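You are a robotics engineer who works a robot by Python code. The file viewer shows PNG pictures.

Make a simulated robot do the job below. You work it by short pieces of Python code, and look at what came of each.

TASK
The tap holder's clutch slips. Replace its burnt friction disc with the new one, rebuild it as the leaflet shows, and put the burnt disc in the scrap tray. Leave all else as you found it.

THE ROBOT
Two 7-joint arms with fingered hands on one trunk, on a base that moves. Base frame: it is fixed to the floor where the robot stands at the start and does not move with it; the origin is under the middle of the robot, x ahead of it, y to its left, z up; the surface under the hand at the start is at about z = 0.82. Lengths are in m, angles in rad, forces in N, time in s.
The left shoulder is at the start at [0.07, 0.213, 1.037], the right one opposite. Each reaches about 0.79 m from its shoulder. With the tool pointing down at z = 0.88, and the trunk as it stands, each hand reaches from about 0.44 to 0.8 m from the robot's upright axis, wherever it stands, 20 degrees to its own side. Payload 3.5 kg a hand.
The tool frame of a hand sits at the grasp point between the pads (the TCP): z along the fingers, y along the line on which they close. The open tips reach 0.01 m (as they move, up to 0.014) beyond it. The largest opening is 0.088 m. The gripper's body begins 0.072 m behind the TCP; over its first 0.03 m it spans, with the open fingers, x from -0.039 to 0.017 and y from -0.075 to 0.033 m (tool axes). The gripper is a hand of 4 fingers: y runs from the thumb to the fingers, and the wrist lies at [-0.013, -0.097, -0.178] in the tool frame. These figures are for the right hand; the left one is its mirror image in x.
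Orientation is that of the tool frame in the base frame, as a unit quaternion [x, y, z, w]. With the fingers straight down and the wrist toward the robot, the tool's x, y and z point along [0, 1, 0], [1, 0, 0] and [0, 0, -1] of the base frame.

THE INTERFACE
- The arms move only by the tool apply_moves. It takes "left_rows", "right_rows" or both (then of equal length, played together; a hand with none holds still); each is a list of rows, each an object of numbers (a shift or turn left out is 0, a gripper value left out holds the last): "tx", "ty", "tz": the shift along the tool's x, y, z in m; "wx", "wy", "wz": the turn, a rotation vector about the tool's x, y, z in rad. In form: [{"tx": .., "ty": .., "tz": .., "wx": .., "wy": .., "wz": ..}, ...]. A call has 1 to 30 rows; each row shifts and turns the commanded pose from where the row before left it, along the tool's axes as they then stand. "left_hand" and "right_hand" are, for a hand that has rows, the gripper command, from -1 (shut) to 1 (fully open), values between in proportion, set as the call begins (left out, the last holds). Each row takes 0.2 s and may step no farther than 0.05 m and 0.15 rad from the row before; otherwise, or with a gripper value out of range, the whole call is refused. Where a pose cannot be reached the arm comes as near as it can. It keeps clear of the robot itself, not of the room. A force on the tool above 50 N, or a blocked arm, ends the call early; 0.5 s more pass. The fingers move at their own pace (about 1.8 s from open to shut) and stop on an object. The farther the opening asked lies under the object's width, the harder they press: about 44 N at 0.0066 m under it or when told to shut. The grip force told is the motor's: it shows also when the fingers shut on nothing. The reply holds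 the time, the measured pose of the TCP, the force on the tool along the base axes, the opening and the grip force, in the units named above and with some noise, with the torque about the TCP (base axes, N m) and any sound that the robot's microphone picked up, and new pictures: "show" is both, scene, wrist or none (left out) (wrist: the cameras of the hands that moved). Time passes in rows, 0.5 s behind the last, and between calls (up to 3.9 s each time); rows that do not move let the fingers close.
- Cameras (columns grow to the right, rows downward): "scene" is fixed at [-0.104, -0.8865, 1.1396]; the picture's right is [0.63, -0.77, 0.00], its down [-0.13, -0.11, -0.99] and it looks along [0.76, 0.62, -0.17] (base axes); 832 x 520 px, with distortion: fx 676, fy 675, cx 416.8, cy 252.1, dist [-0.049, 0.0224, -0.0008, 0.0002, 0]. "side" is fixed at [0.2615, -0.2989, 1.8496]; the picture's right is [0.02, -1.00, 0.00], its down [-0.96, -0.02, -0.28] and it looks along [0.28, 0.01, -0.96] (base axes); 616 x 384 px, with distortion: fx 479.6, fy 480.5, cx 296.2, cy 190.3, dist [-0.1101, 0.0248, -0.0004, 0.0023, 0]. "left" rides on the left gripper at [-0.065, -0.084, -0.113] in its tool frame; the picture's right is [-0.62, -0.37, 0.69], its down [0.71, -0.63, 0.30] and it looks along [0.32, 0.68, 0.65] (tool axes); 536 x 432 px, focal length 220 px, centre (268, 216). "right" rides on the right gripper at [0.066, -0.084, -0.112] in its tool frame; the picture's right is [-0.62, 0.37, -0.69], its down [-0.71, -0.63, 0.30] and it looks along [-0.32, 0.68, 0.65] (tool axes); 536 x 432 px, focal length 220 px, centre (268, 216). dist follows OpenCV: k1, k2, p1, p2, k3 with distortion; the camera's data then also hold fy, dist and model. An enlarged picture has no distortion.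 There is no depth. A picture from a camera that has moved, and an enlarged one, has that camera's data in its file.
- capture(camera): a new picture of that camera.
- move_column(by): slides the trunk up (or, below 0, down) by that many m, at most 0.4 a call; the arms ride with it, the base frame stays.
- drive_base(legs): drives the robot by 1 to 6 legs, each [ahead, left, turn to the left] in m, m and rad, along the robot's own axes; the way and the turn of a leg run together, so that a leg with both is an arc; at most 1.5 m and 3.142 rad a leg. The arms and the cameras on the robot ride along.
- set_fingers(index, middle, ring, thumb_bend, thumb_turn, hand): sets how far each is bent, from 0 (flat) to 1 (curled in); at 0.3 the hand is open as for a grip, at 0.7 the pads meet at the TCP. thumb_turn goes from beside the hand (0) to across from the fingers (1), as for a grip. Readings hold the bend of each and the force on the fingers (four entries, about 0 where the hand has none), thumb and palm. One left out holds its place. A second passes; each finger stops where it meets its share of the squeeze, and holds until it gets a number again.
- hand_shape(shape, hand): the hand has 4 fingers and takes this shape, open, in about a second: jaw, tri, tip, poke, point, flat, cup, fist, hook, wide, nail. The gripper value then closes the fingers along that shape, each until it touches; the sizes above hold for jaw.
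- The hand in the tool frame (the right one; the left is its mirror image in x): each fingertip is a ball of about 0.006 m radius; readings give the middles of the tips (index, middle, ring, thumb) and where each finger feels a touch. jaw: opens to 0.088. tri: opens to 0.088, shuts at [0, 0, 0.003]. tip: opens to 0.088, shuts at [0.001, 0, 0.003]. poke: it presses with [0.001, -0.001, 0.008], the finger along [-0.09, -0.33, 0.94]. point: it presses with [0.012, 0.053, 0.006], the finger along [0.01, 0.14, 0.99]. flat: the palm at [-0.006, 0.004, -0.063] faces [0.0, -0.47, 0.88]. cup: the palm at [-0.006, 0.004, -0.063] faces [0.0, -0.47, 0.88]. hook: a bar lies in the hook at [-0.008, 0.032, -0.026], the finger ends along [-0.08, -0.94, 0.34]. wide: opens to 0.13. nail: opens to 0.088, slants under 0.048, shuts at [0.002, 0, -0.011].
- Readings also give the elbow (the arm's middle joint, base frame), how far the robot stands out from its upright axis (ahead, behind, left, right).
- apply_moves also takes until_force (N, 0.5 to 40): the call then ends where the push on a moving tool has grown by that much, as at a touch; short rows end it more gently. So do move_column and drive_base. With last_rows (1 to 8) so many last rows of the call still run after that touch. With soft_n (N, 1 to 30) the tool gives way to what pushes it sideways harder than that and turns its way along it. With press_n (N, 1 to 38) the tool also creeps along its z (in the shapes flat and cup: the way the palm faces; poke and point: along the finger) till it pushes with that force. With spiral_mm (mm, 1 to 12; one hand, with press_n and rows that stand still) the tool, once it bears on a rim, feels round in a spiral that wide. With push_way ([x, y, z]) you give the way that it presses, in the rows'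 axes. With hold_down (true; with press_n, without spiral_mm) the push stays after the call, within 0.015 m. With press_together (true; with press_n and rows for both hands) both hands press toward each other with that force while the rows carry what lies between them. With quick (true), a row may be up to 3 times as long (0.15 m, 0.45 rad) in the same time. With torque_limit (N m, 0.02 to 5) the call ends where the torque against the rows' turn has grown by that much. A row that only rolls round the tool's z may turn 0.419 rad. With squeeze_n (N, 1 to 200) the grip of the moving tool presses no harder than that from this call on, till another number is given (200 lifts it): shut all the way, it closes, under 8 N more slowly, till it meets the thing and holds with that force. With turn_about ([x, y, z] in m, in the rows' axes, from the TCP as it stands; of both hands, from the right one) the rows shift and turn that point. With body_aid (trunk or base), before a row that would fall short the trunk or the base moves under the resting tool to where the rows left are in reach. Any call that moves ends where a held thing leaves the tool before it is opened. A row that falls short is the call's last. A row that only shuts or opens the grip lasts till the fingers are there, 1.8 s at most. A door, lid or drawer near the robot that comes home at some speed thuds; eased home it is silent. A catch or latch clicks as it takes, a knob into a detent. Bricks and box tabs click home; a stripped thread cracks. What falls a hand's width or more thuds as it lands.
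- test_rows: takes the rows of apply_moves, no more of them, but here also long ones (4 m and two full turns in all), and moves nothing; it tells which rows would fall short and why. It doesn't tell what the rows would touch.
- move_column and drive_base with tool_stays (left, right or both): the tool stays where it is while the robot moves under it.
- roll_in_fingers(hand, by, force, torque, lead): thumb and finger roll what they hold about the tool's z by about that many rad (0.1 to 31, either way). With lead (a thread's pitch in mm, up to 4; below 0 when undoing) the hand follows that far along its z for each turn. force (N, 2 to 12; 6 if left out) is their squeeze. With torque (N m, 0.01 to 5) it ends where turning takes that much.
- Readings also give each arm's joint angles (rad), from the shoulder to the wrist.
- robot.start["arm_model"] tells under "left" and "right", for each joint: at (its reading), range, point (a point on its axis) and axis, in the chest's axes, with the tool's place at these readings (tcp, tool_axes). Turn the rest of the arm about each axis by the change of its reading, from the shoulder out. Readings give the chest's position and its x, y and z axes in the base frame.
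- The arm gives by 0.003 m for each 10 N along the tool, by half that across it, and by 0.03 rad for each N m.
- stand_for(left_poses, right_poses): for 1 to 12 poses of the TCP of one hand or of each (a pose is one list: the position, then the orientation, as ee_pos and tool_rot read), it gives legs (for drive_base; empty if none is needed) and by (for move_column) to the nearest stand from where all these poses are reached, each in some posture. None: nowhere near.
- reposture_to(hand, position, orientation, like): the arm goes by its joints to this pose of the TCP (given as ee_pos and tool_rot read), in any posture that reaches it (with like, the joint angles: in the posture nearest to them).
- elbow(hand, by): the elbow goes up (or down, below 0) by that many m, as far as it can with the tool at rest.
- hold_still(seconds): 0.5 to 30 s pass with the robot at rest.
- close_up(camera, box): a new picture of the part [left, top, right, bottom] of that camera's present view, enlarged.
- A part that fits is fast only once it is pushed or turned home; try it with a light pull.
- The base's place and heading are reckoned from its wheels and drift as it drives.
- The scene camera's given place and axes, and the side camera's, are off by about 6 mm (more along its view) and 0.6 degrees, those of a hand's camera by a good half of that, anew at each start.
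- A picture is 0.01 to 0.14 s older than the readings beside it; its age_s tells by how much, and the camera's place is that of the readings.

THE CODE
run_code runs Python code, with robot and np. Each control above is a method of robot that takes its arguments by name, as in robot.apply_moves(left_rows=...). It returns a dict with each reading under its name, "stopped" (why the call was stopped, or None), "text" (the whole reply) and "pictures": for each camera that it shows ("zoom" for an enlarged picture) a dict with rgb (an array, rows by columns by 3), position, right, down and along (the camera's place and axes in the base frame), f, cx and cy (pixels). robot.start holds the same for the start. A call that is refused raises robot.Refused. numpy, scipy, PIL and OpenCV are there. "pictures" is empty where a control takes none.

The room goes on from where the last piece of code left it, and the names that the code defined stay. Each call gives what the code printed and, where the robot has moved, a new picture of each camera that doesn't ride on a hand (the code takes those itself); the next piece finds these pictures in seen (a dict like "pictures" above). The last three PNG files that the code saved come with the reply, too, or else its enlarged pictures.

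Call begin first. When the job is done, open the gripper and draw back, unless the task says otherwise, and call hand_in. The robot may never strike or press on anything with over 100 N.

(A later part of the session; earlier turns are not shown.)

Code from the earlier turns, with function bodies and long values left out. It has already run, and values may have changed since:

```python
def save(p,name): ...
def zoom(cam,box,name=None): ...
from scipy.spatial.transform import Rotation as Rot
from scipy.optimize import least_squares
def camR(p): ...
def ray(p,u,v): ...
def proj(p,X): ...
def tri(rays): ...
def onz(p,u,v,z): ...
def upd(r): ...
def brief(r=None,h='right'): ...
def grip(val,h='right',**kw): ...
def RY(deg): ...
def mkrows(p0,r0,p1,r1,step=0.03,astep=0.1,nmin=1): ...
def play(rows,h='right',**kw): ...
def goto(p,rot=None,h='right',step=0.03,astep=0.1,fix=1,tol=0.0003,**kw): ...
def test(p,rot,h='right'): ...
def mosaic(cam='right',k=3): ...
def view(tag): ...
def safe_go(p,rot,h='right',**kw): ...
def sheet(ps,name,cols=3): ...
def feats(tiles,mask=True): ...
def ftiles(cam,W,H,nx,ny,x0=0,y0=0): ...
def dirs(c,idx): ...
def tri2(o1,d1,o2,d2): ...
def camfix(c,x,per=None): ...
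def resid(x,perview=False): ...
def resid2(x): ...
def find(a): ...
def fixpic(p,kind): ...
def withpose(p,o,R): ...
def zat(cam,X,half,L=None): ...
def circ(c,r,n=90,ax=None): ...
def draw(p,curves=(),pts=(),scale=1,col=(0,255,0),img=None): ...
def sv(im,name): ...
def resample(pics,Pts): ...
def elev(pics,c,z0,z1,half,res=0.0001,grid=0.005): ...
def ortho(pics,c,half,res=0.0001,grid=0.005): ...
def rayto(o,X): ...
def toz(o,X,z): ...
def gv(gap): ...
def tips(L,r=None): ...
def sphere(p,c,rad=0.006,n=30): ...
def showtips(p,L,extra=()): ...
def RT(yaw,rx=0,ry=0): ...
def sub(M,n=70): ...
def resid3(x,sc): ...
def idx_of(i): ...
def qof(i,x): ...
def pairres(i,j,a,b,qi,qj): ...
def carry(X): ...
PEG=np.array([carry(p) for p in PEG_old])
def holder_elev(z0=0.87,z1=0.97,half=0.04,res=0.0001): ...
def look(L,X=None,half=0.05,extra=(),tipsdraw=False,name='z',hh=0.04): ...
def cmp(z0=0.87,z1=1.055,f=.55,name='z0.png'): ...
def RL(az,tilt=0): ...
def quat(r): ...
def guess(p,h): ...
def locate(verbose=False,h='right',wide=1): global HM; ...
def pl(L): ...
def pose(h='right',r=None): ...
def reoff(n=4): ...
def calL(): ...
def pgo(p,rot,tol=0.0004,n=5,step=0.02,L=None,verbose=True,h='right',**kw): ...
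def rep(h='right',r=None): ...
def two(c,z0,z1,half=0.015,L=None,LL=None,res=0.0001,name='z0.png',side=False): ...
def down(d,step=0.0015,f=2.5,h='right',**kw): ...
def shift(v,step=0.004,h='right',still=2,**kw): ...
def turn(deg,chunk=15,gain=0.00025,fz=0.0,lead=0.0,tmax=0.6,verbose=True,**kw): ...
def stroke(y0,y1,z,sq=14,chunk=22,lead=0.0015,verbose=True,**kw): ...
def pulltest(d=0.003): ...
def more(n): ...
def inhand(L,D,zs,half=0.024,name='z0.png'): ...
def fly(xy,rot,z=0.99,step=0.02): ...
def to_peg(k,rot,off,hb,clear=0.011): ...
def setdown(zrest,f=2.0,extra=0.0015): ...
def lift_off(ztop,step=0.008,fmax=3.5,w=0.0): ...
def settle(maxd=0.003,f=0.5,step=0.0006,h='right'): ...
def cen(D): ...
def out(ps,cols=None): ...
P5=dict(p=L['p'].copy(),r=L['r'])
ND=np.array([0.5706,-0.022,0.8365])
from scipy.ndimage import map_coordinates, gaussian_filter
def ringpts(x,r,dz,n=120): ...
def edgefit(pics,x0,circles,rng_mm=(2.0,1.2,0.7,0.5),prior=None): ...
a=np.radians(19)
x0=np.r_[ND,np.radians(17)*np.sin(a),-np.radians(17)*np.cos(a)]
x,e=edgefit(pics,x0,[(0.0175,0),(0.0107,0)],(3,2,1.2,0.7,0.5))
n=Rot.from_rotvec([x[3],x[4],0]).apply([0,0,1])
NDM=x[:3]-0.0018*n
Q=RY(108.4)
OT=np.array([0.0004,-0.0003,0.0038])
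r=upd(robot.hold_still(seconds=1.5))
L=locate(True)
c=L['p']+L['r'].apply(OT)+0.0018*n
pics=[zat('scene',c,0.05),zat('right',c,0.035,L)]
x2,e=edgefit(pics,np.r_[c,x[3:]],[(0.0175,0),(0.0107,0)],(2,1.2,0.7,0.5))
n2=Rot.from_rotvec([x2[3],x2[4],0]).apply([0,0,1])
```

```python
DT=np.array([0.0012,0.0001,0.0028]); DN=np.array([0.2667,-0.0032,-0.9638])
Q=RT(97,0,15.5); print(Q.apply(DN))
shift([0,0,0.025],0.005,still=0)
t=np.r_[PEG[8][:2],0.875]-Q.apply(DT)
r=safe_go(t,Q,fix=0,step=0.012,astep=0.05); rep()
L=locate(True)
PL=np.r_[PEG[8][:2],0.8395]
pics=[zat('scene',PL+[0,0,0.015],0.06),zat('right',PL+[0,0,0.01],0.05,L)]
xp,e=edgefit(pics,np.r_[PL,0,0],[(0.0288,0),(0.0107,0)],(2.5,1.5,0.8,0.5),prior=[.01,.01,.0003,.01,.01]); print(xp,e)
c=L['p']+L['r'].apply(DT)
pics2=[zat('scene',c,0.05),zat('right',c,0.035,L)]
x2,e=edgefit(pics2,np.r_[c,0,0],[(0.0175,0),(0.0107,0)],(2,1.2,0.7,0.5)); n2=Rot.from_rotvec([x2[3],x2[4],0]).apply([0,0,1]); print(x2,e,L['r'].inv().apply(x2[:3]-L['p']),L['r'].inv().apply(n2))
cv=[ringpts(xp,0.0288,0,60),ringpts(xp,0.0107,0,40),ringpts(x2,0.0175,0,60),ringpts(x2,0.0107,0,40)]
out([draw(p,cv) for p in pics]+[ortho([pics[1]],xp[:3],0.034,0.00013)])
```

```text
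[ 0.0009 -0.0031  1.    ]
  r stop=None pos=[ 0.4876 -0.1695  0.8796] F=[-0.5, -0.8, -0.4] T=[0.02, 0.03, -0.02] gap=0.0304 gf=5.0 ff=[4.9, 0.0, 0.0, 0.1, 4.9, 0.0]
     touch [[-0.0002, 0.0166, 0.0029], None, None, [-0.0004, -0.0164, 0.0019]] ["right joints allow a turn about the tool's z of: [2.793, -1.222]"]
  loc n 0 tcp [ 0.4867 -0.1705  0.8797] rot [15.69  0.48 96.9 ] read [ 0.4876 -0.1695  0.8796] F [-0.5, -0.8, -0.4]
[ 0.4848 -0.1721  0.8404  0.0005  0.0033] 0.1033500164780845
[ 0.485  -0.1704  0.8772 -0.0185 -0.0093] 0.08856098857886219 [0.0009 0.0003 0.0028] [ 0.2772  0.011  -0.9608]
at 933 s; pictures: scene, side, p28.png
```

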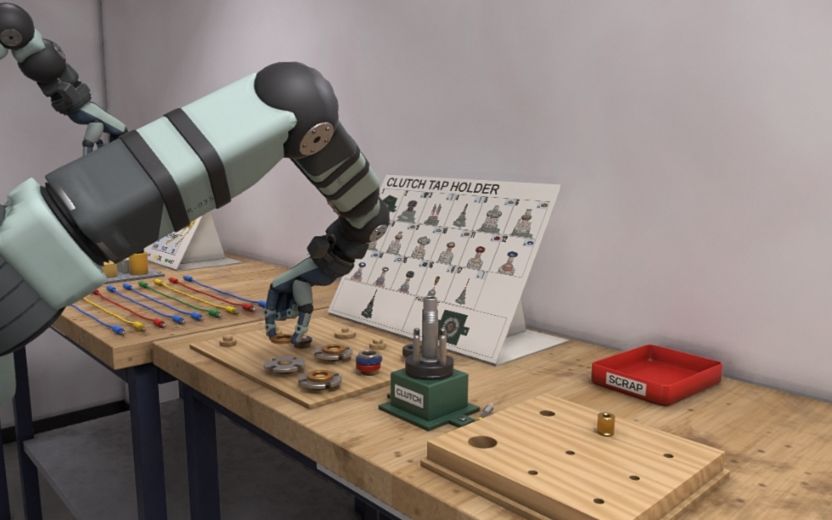

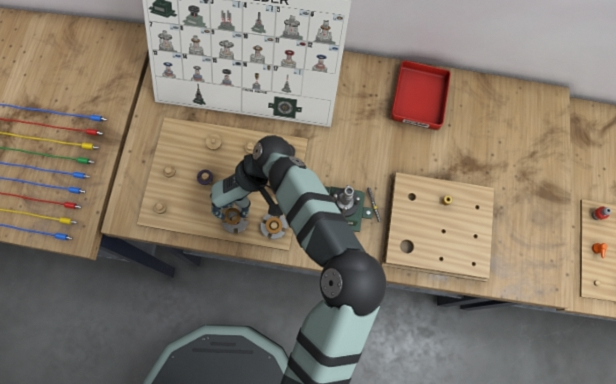

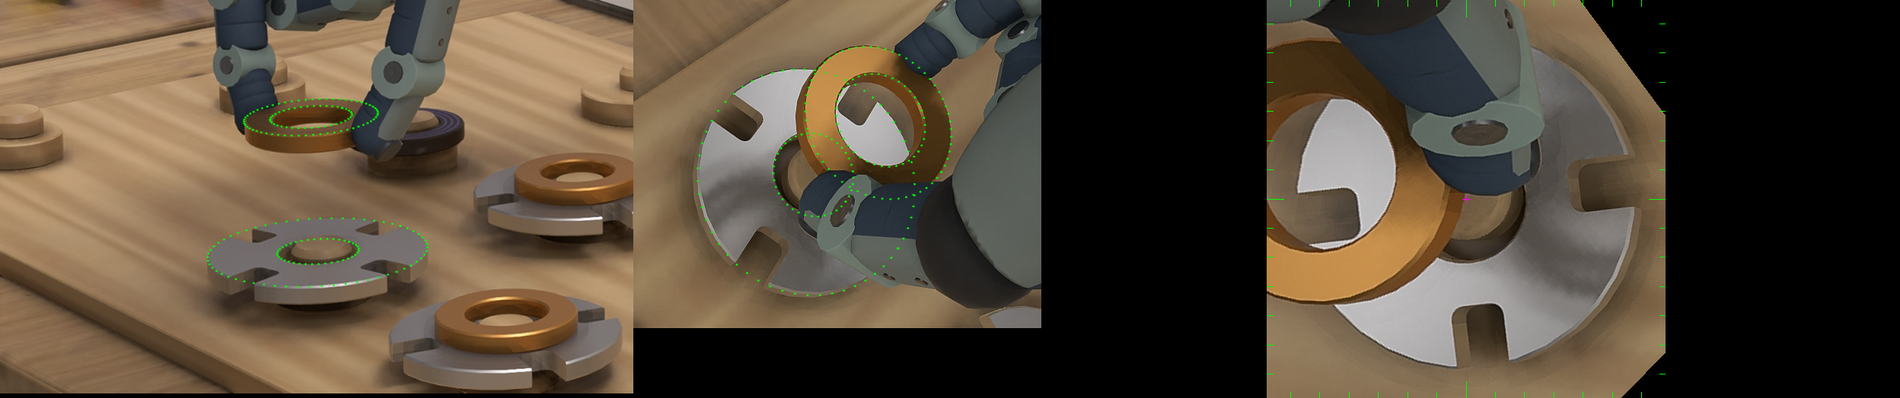

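```python
DT=np.array([0.001,0.0002,0.0028])
def meas_rel(xp):
    L=locate()
    c=L['p']+L['r'].apply(DT)
    pics=[zat('scene',xp[:3]+[0,0,0.006],0.05),zat('right',xp[:3]+[0,0,0.006],0.042,L)]
    xp,e1=edgefit(pics,xp,[(0.0288,0)],(2,1.2,0.7,0.5),prior=[.01,.01,.002,.003,.003])
    x2,e2=edgefit(pics,np.r_[c,0,0],[(0.0175,0),(0.0107,0)],(2,1.2,0.7,0.5),prior=[.01,.01,.01,.1,.1])
    print(L['n'],'plate',xp,'disc',x2,'rel',(x2[:3]-xp[:3])*1000,round(e1,2),round(e2,2))
    return xp,x2,pics
shift([0,-0.0017,-0.022],0.004)
xp,x2,pics=meas_rel(xp)
shift([*(xp[:2]-x2[:2]),xp[2]+0.0105-x2[2]],0.002)
xp,x2,pics=meas_rel(xp)
cv=[ringpts(xp,0.0288,0,60),ringpts(x2,0.0175,0,60),ringpts(x2,0.0107,0,40)]
out([draw(p,cv) for p in pics]); rep()
```

```text
0 plate [ 0.485  -0.1715  0.8402  0.0038  0.0102] disc [ 0.4854 -0.1732  0.8553 -0.0168 -0.0198] rel [ 0.3944 -1.7206 15.1089] 0.12 0.12
0 plate [ 0.4865 -0.1702  0.8394 -0.0007  0.009 ] disc [ 0.4862 -0.1704  0.8508  0.0055 -0.0021] rel [-0.2653 -0.2287 11.3734] 0.14 0.11
  r stop=None pos=[ 0.4881 -0.1728  0.8535] F=[-0.25, -0.19, -0.3] T=[-0.01, 0.01, -0.01] gap=0.0303 gf=5.2 ff=[4.6, 0.0, 0.1, 0.0, 4.4, 0.0]
     touch [[0.0002, 0.0159, 0.0027], None, None, [-0.0005, -0.0167, 0.002]] ["right joints allow a turn about the tool's z of: [2.793, -1.396]"]
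at 935 s; pictures: scene, side, p29.png
```

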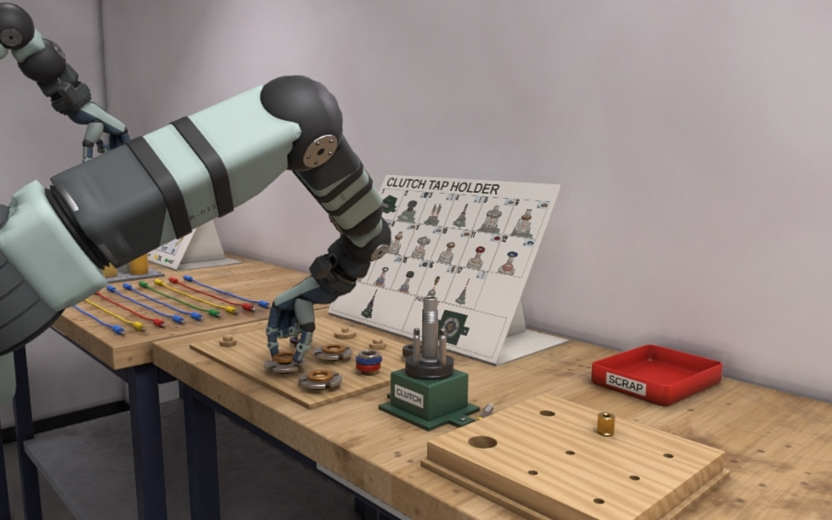

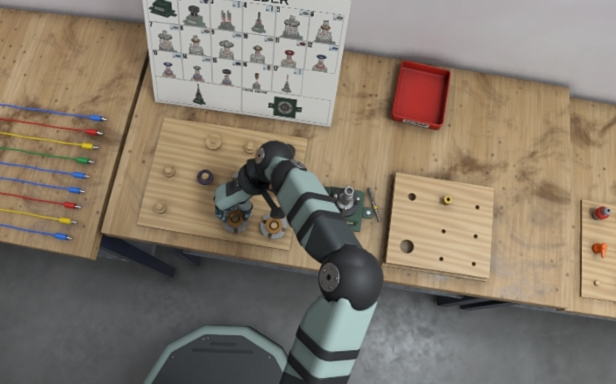

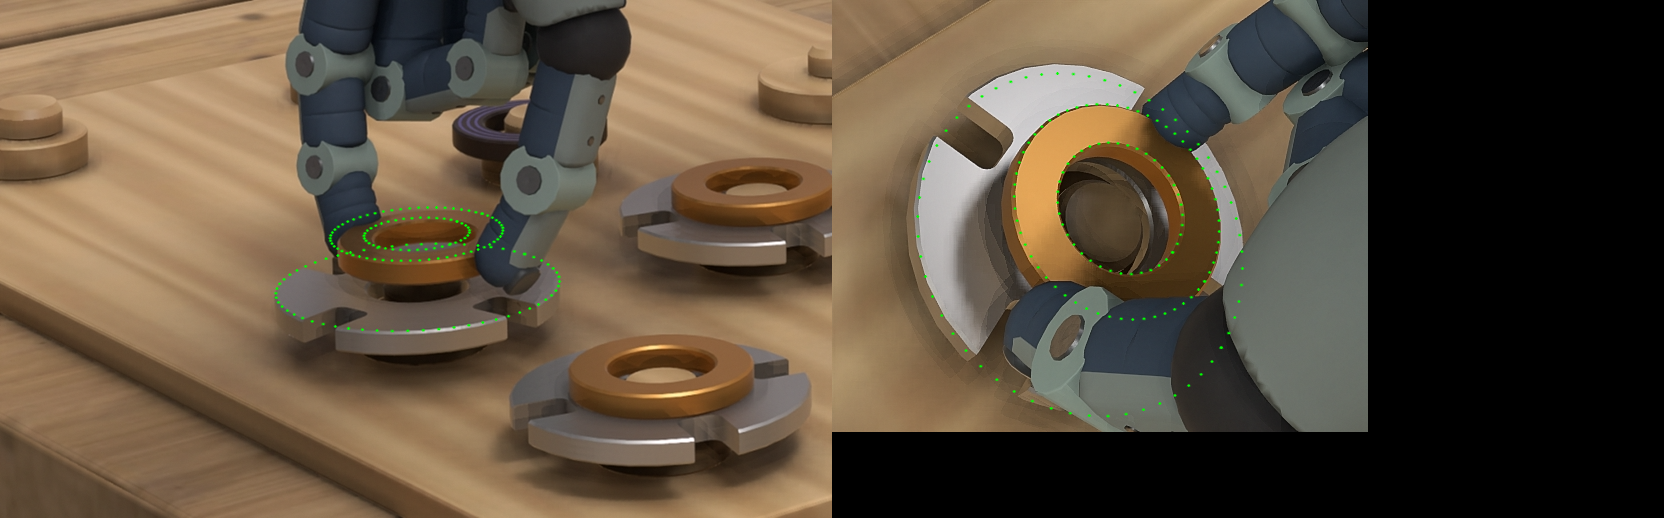

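```python
def rel2(xp,show=True):
    L=locate(); c=L['p']+L['r'].apply(DT)
    ps,ph=zat('scene',xp[:3]+[0,0,0.006],0.05),zat('right',xp[:3]+[0,0,0.006],0.042,L)
    xh,e1=edgefit([ph],np.r_[xp[:3],0,0],[(0.0288,0)],(3,2,1.2,0.7,0.5),prior=[.02,.02,.002,.001,.001])
    dh,e2=edgefit([ph],np.r_[c,0,0],[(0.0175,0),(0.0107,0)],(1.5,0.7,0.5),prior=[.003,.003,.0005,.05,.05])
    print('hand cam: plate',xh[:3],'disc',dh,'rel',(dh[:3]-xh[:3])*1000,round(e1,2),round(e2,2))
    if show: out([elev([ps],xp,0.825,0.865,0.036),draw(ph,[ringpts(xh,0.0288,0,60),ringpts(dh,0.0175,0,60)],scale=1.3)])
    return dh[:3]-xh[:3]
xp=np.array([0.4853,-0.1711,0.8395,0,0])
d=rel2(xp)
```

```text
hand cam: plate [ 0.4854 -0.1697  0.8377] disc [ 0.4861 -0.171   0.8517 -0.001  -0.0222] rel [ 0.7389 -1.2373 13.9674] 0.11 0.09
at 935 s; pictures: p30.png
```

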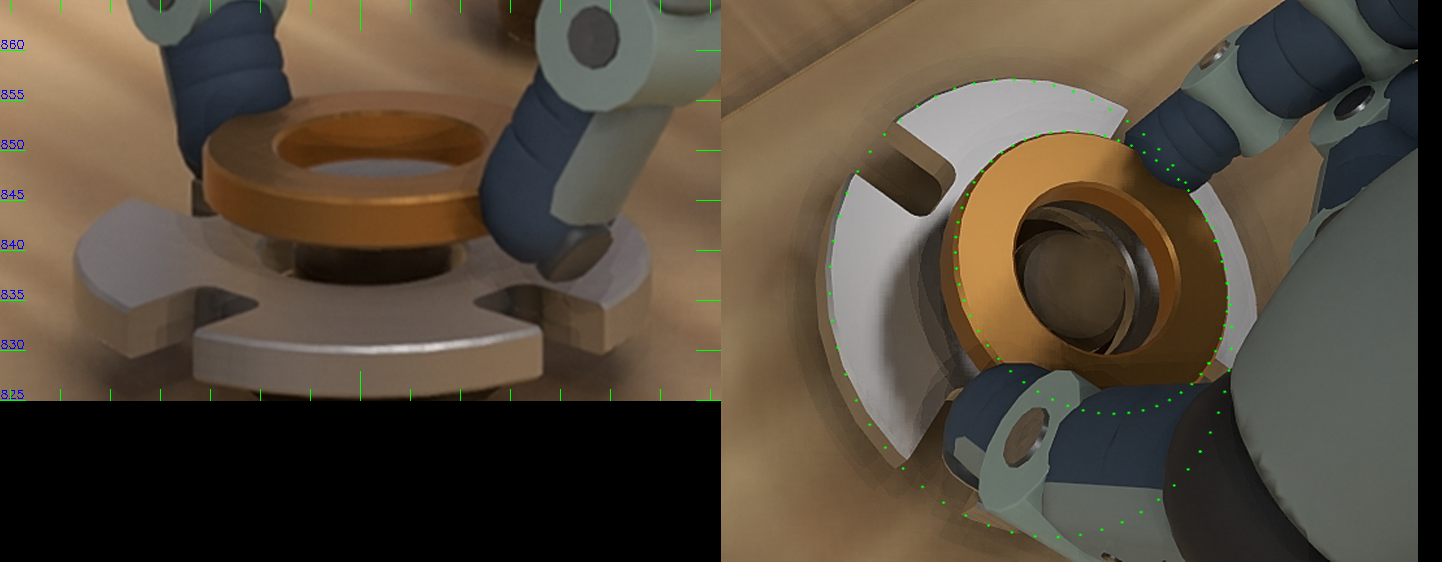

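```python
print(xp)
rep()
shift([-0.0009,0.0016,-0.001],step=0.001,still=3); rep()
d=rel2(xp)
```

```text
[ 0.4853 -0.1711  0.8395  0.      0.    ]
  r stop=None pos=[ 0.4881 -0.1728  0.8535] F=[-0.25, -0.19, -0.3] T=[-0.01, 0.01, -0.01] gap=0.0303 gf=5.2 ff=[4.6, 0.0, 0.1, 0.0, 4.4, 0.0]
     touch [[0.0002, 0.0159, 0.0027], None, None, [-0.0005, -0.0167, 0.002]] ["right joints allow a turn about the tool's z of: [2.793, -1.396]"]
  r stop=None pos=[ 0.4864 -0.1701  0.8516] F=[-0.06, 0.34, -0.36] T=[0.02, -0.02, -0.05] gap=0.0303 gf=4.6 ff=[4.5, 0.1, 0.0, 0.0, 4.4, 0.1]
     touch [[0.0, 0.0167, 0.0028], None, None, [0.0003, -0.0165, 0.0021]] ["right joints allow a turn about the tool's z of: [2.793, -1.396]"]
hand cam: plate [ 0.4843 -0.1706  0.8398] disc [ 0.4835 -0.1702  0.8487  0.0009 -0.0176] rel [-0.7631  0.3953  8.9196] 0.07 0.08
at 937 s; pictures: scene, side, p31.png
```

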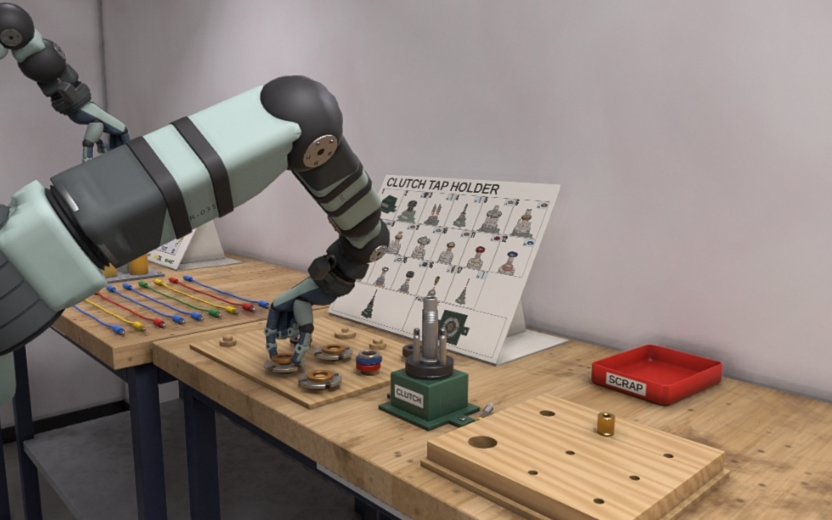

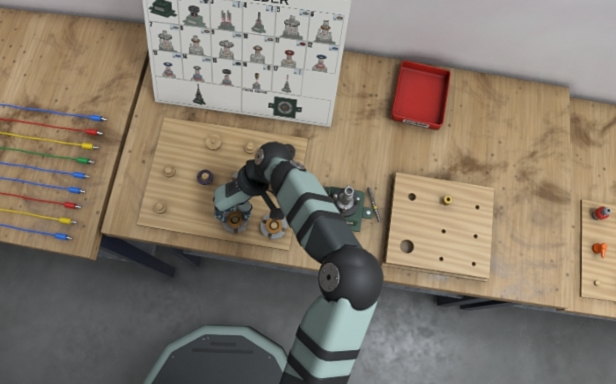

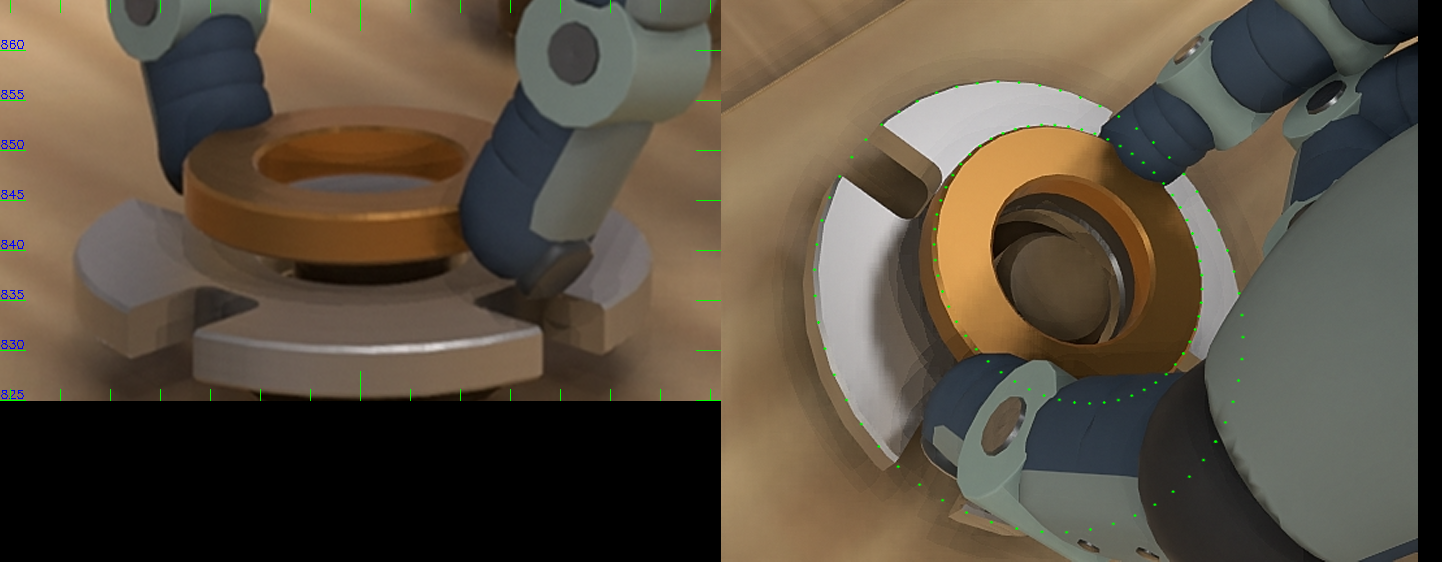

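```python
shift([0.0005,-0.0002,-0.002],step=0.001,still=3); rep()
d=rel2(xp,show=False)
```

```text
r stop=None pos=[ 0.4886 -0.1724  0.8508] F=[-0.03, -0.16, -0.07] T=[0.03, 0.0, 0.03] gap=0.0304 gf=5.1 ff=[4.8, 0.0, 0.1, 0.0, 4.5, 0.0]
     touch [[-0.0001, 0.0172, 0.0042], None, None, [-0.0002, -0.018, 0.0018]] ["right joints allow a turn about the tool's z of: [2.793, -1.396]"]
hand cam: plate [ 0.4854 -0.1703  0.8406] disc [ 0.4862 -0.1708  0.8472 -0.0005 -0.0132] rel [ 0.7628 -0.4214  6.6738] 0.07 0.08
at 938 s; pictures: scene, side, 3309_zoom.png, 3310_zoom.png, 3312_zoom.png
```

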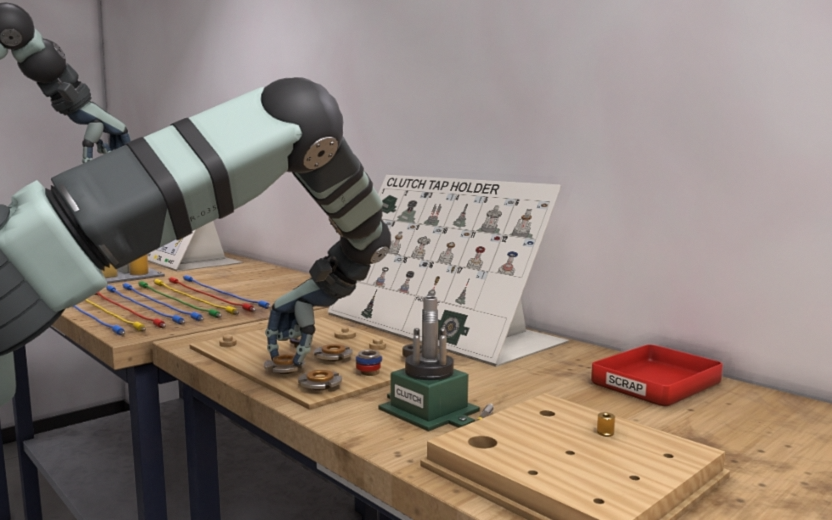

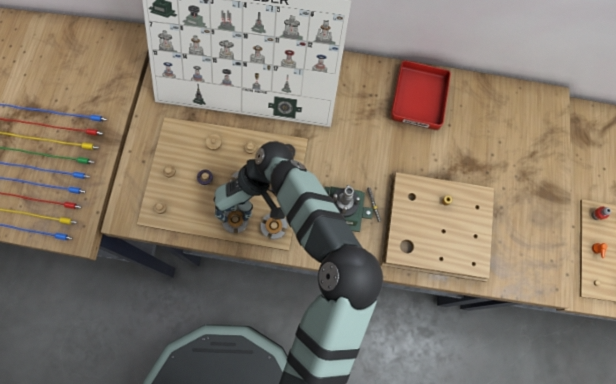

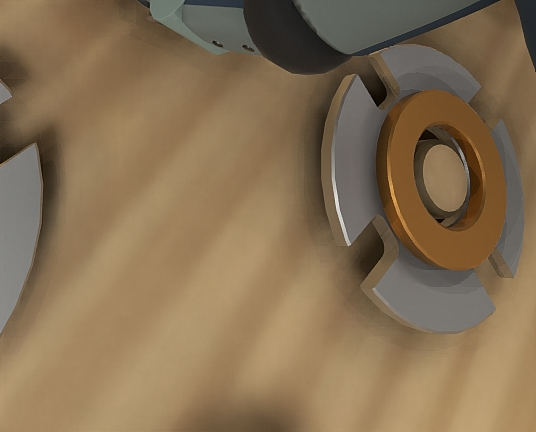

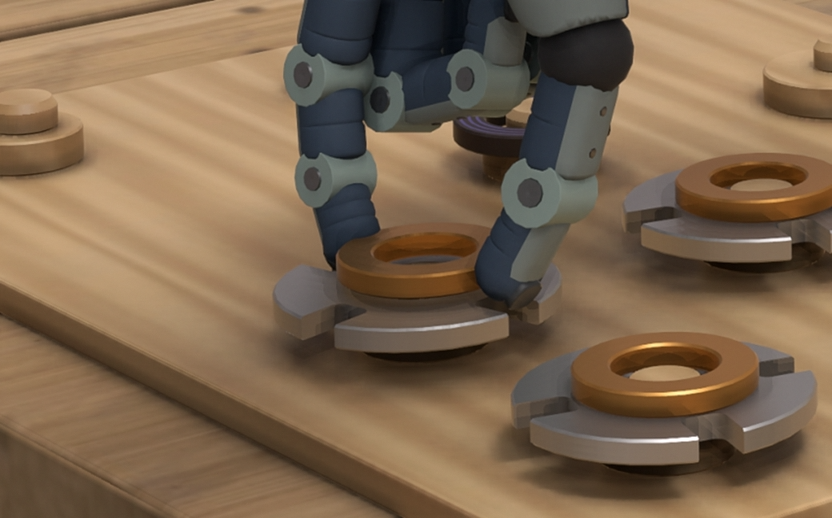

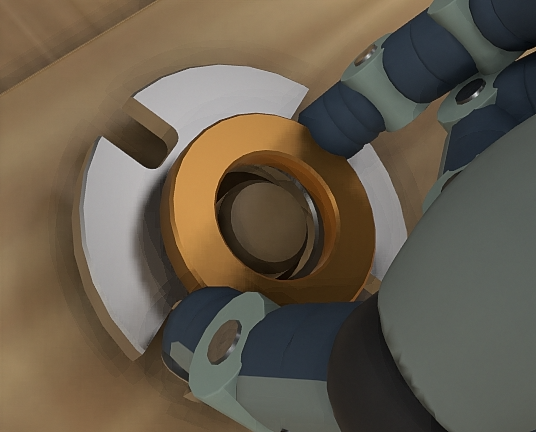

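```python
shift([-0.0004,0.0002,-0.001],step=0.001,still=4); rep()
d=rel2(xp,show=False)
settle(0.0018,0.5,0.0006); rep()
d=rel2(xp)
```

```text
r stop=None pos=[ 0.4871 -0.1714  0.8482] F=[0.07, 0.15, -0.29] T=[0.01, 0.04, 0.0] gap=0.0304 gf=5.1 ff=[4.5, 0.1, 0.0, 0.0, 4.5, 0.0]
     touch [[0.0001, 0.016, 0.0043], None, None, [0.0002, -0.0179, 0.0019]] ["right joints allow a turn about the tool's z of: [2.793, -1.396]"]
hand cam: plate [ 0.4844 -0.1718  0.84  ] disc [ 0.4842 -0.1712  0.8463 -0.0026 -0.0174] rel [-0.2438  0.5454  6.2465] 0.07 0.07
  settled after 1 steps, F [-0.44, 0.0, 0.54] z 0.8478
  r stop=None pos=[ 0.4866 -0.1708  0.8478] F=[-0.44, 0.0, 0.54] T=[0.01, 0.01, -0.02] gap=0.0304 gf=5.4 ff=[5.3, 0.1, 0.1, 0.0, 4.7, 0.1]
     touch [[0.0007, 0.0179, 0.0036], None, None, [-0.0001, -0.0183, 0.002]] ["right joints allow a turn about the tool's z of: [2.793, -1.396]"]
hand cam: plate [ 0.4846 -0.1713  0.8403] disc [ 0.4848 -0.1704  0.8451 -0.0015 -0.0118] rel [0.196  0.8891 4.8606] 0.06 0.1
at 942 s; pictures: scene, side, p32.png
```

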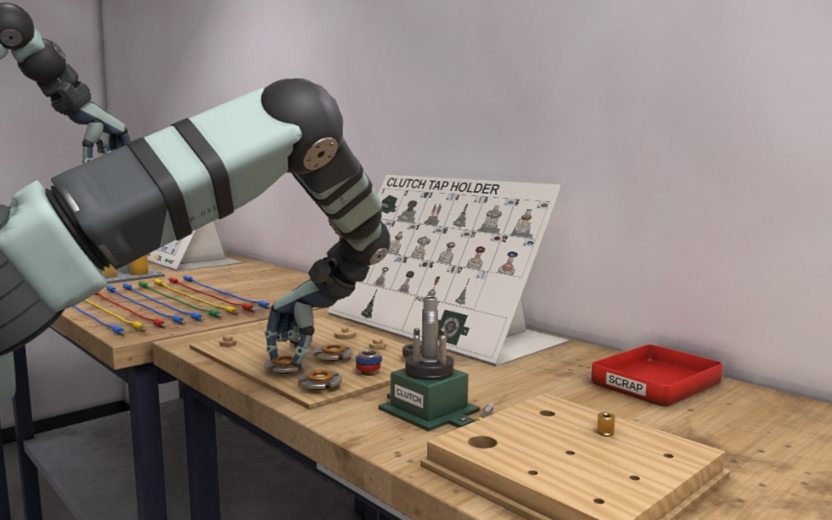

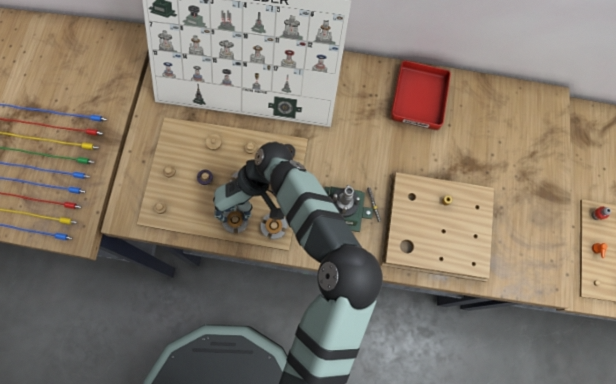

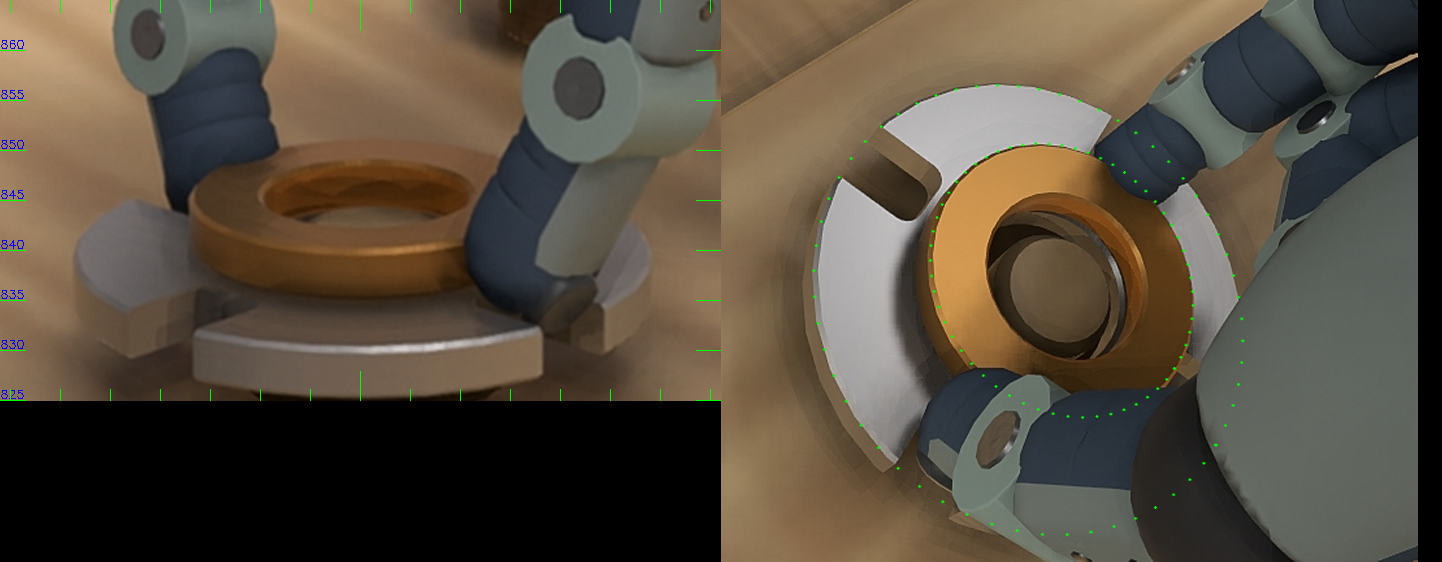

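```python
grip(gv(0.040)); upd(robot.hold_still(seconds=0.6)); rep()
shift([0,0,0.004],step=0.001); rep()
shift([0,0,0.05],step=0.01); rep()
L=locate(True)
ps,ph=zat('scene',xp[:3]+[0,0,0.003],0.05),zat('right',xp[:3]+[0,0,0.003],0.042,L)
xh,e1=edgefit([ph],np.r_[xp[:3],0,0],[(0.0288,0)],(3,2,1.2,0.7,0.5),prior=[.02,.02,.002,.001,.001])
dh,e2=edgefit([ph],np.r_[xh[:3]+[0,0,0.005],0,0],[(0.0175,0),(0.0107,0)],(1.5,0.7,0.5),prior=[.003,.003,.0002,.001,.001])
print(xh,dh,(dh-xh)[:3]*1000,e1,e2)
out([elev([ps],xp,0.825,0.865,0.036),draw(ph,[ringpts(xh,0.0288,0,60),ringpts(dh,0.0175,0,60)],scale=1.3)])
```

```text
r stop=None pos=[ 0.4866 -0.1708  0.8478] F=[-0.14, 0.18, -0.02] T=[0.0, -0.01, -0.02] gap=0.0405 gf=0.1 ff=[0.4, 0.1, 0.1, 0.0, 0.3, 0.0]
     touch None []
  r stop=None pos=[ 0.4864 -0.1688  0.8519] F=[0.15, 0.43, -0.16] T=[0.01, 0.01, 0.04] gap=0.04 gf=0.0 ff=[0.0, 0.0, 0.1, 0.0, 0.0, 0.0]
     touch None ["right joints allow a turn about the tool's z of: [2.793, -1.396]"]
  r stop=None pos=[ 0.4886 -0.168   0.9021] F=[-0.32, -0.31, 0.05] T=[0.01, 0.01, -0.03] gap=0.04 gf=0.0 ff=[0.0, 0.1, 0.1, 0.1, 0.0, 0.1]
     touch None ["right joints allow a turn about the tool's z of: [2.618, -1.222]"]
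  loc n 0 tcp [ 0.4872 -0.1681  0.9024] rot [15.59  0.37 96.85] read [ 0.4886 -0.168   0.9021] F [-0.32, -0.31, 0.05]
[ 0.4853 -0.17    0.8395  0.      0.    ] [ 0.4853 -0.1714  0.8476 -0.     -0.    ] [-0.0276 -1.465   8.0915] 0.07406440616596795 0.0818369127993824
at 946 s; pictures: scene, side, p33.png
```

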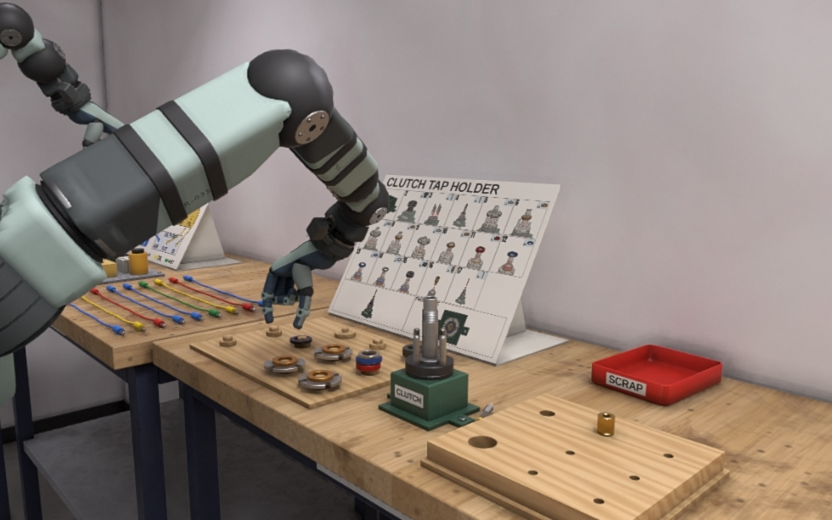

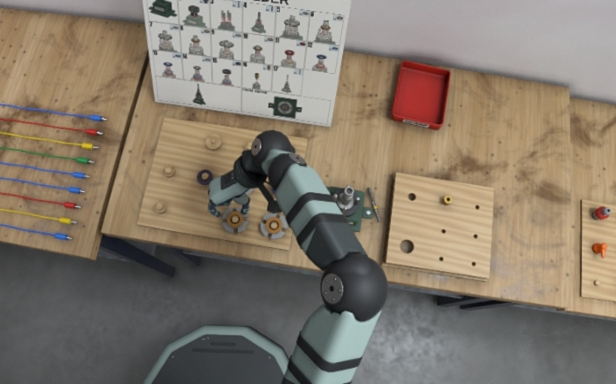

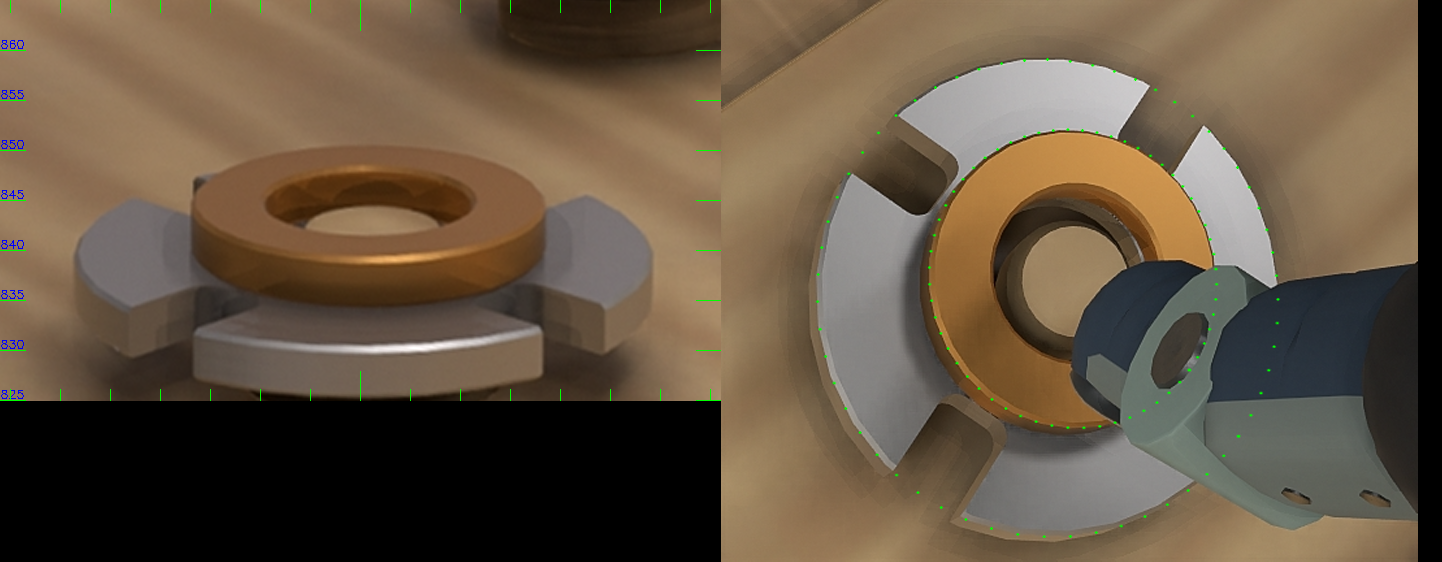

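```python
print(P5 if not isinstance(P5,dict) else (P5['p'],P5['r'].as_rotvec()))
play([{}],squeeze_n=30)
q=RY(52)
goto([0.487,-0.170,0.95],q,fix=0,step=0.02)
upd(robot.hand_shape(shape='jaw',hand='right'))
r=upd(robot.set_fingers(index=0.37,middle=0.37,ring=0.17,thumb_bend=0.37,hand='right'))
print([ (k,r[k]) for k in r if k.startswith('right') and ('tip' in k or 'bend' in k)])
L=locate(True)
ph=zat('right',xp[:3]+[0,0,0.003],0.042,L); pd=zat('side',xp[:3],0.05); ps=zat('scene',xp[:3],0.05)
out([ortho([ph],xp[:3],0.036),ortho([pd],xp[:3],0.036),ortho([ps],xp[:3],0.036)])
```

```text
(array([ 0.4857, -0.1693,  0.843 ]), array([1.0322, 2.967 , 0.0019]))
[('right_bend', [0.32, 0.37, 0.17, 0.41, 0.97]), ('right_fingertips', [[0.005, 0.046, 0.0034], [-0.0097, 0.0429, 0.0024], [-0.0245, 0.0654, -0.0054], [0.0012, -0.0423, 0.0019]])]
  loc n 250 tcp [ 0.4863 -0.1719  0.9496] rot [ 0.19  0.13 52.25] read [ 0.4864 -0.1713  0.9491] F [0.01, -0.06, 0.17]
at 951 s; pictures: scene, side, p34.png
```

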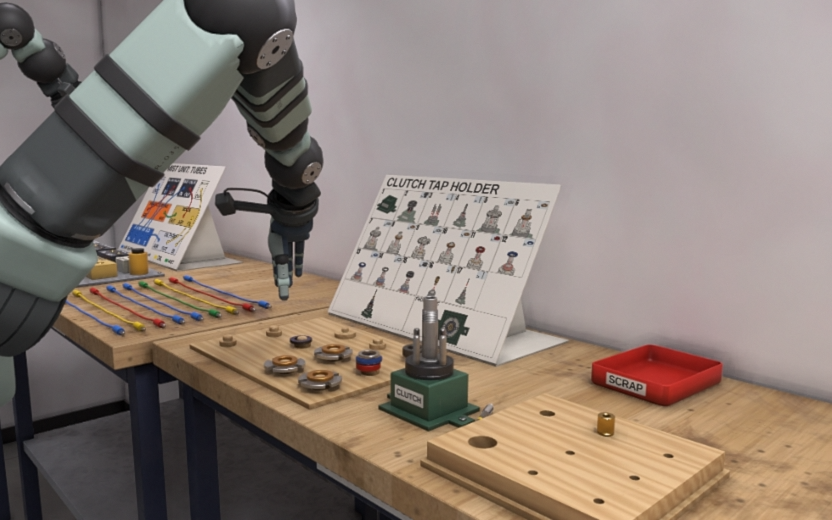

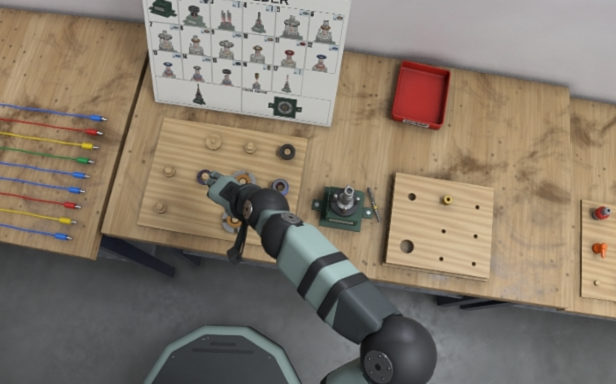

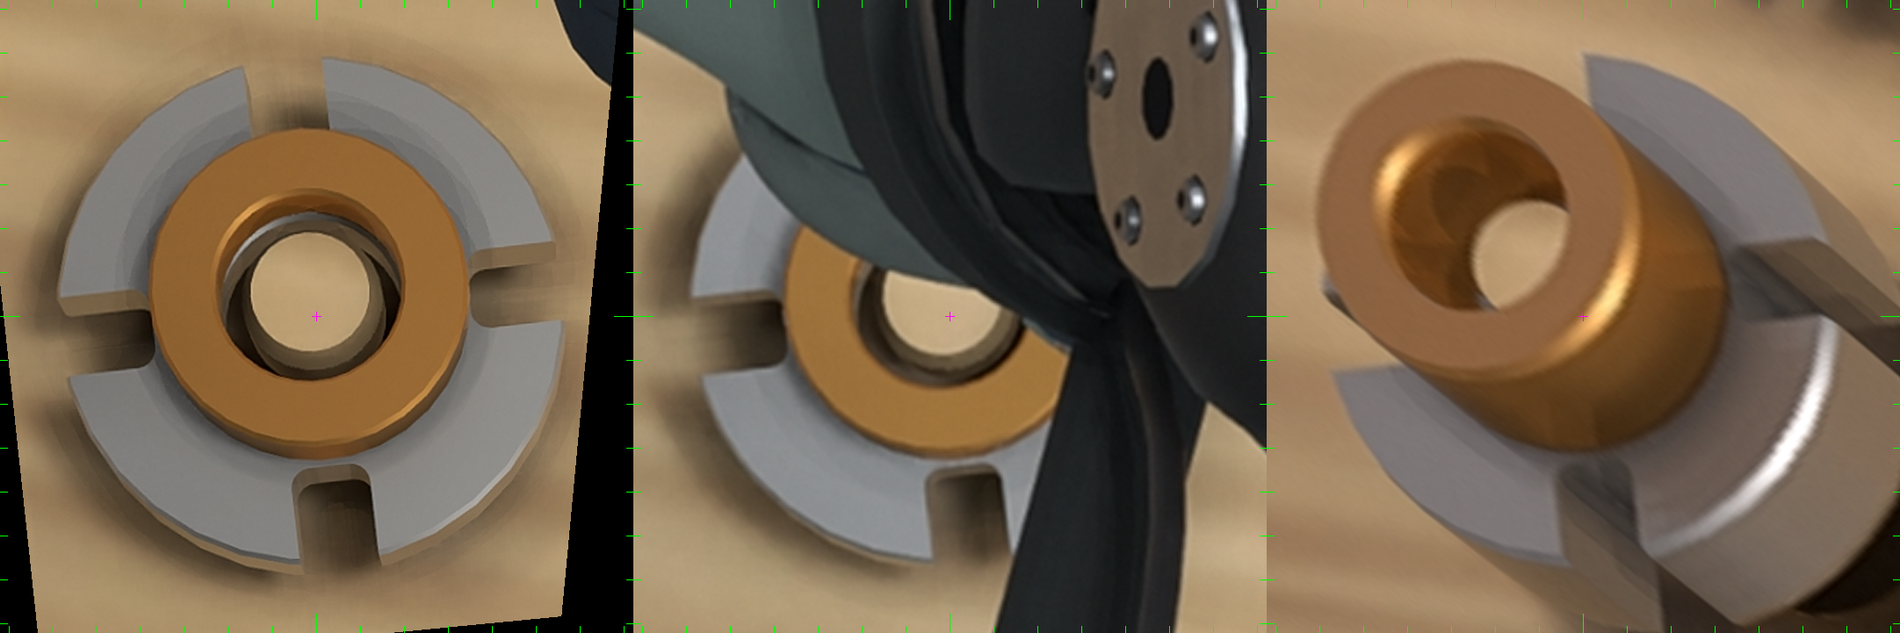

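```python
C5=np.array([0.4860,-0.1705,0.8395]); q=RY(51.5); off5=np.array([-0.0009,-0.0003,0])
t=C5-q.apply(off5)
r=upd(robot.set_fingers(index=0.41,middle=0.41,ring=0.17,thumb_bend=0.41,hand='right')); print(r['right_bend'],r['right_fingertips'])
goto([*t[:2],0.88],q,fix=0,step=0.02)
L=pgo([*t[:2],0.856],q,tol=0.0005)
ph=zat('right',C5,0.05,L); ps=zat('scene',C5+[0,0,0.01],0.06)
out([ps,ph])
```

```text
[0.32, 0.41, 0.17, 0.45, 0.97] [[0.0054, 0.0467, 0.0027], [-0.0097, 0.0377, 0.0024], [-0.0245, 0.0654, -0.0054], [0.0024, -0.0386, 0.0016]]
  loc n 77 tcp [ 0.4854 -0.1699  0.8557] rot [ 0.19  0.06 51.69] read [ 0.4846 -0.1694  0.8569] F [-0.8, 0.5, 0.8]
at 957 s; pictures: scene, side, p35.png
```

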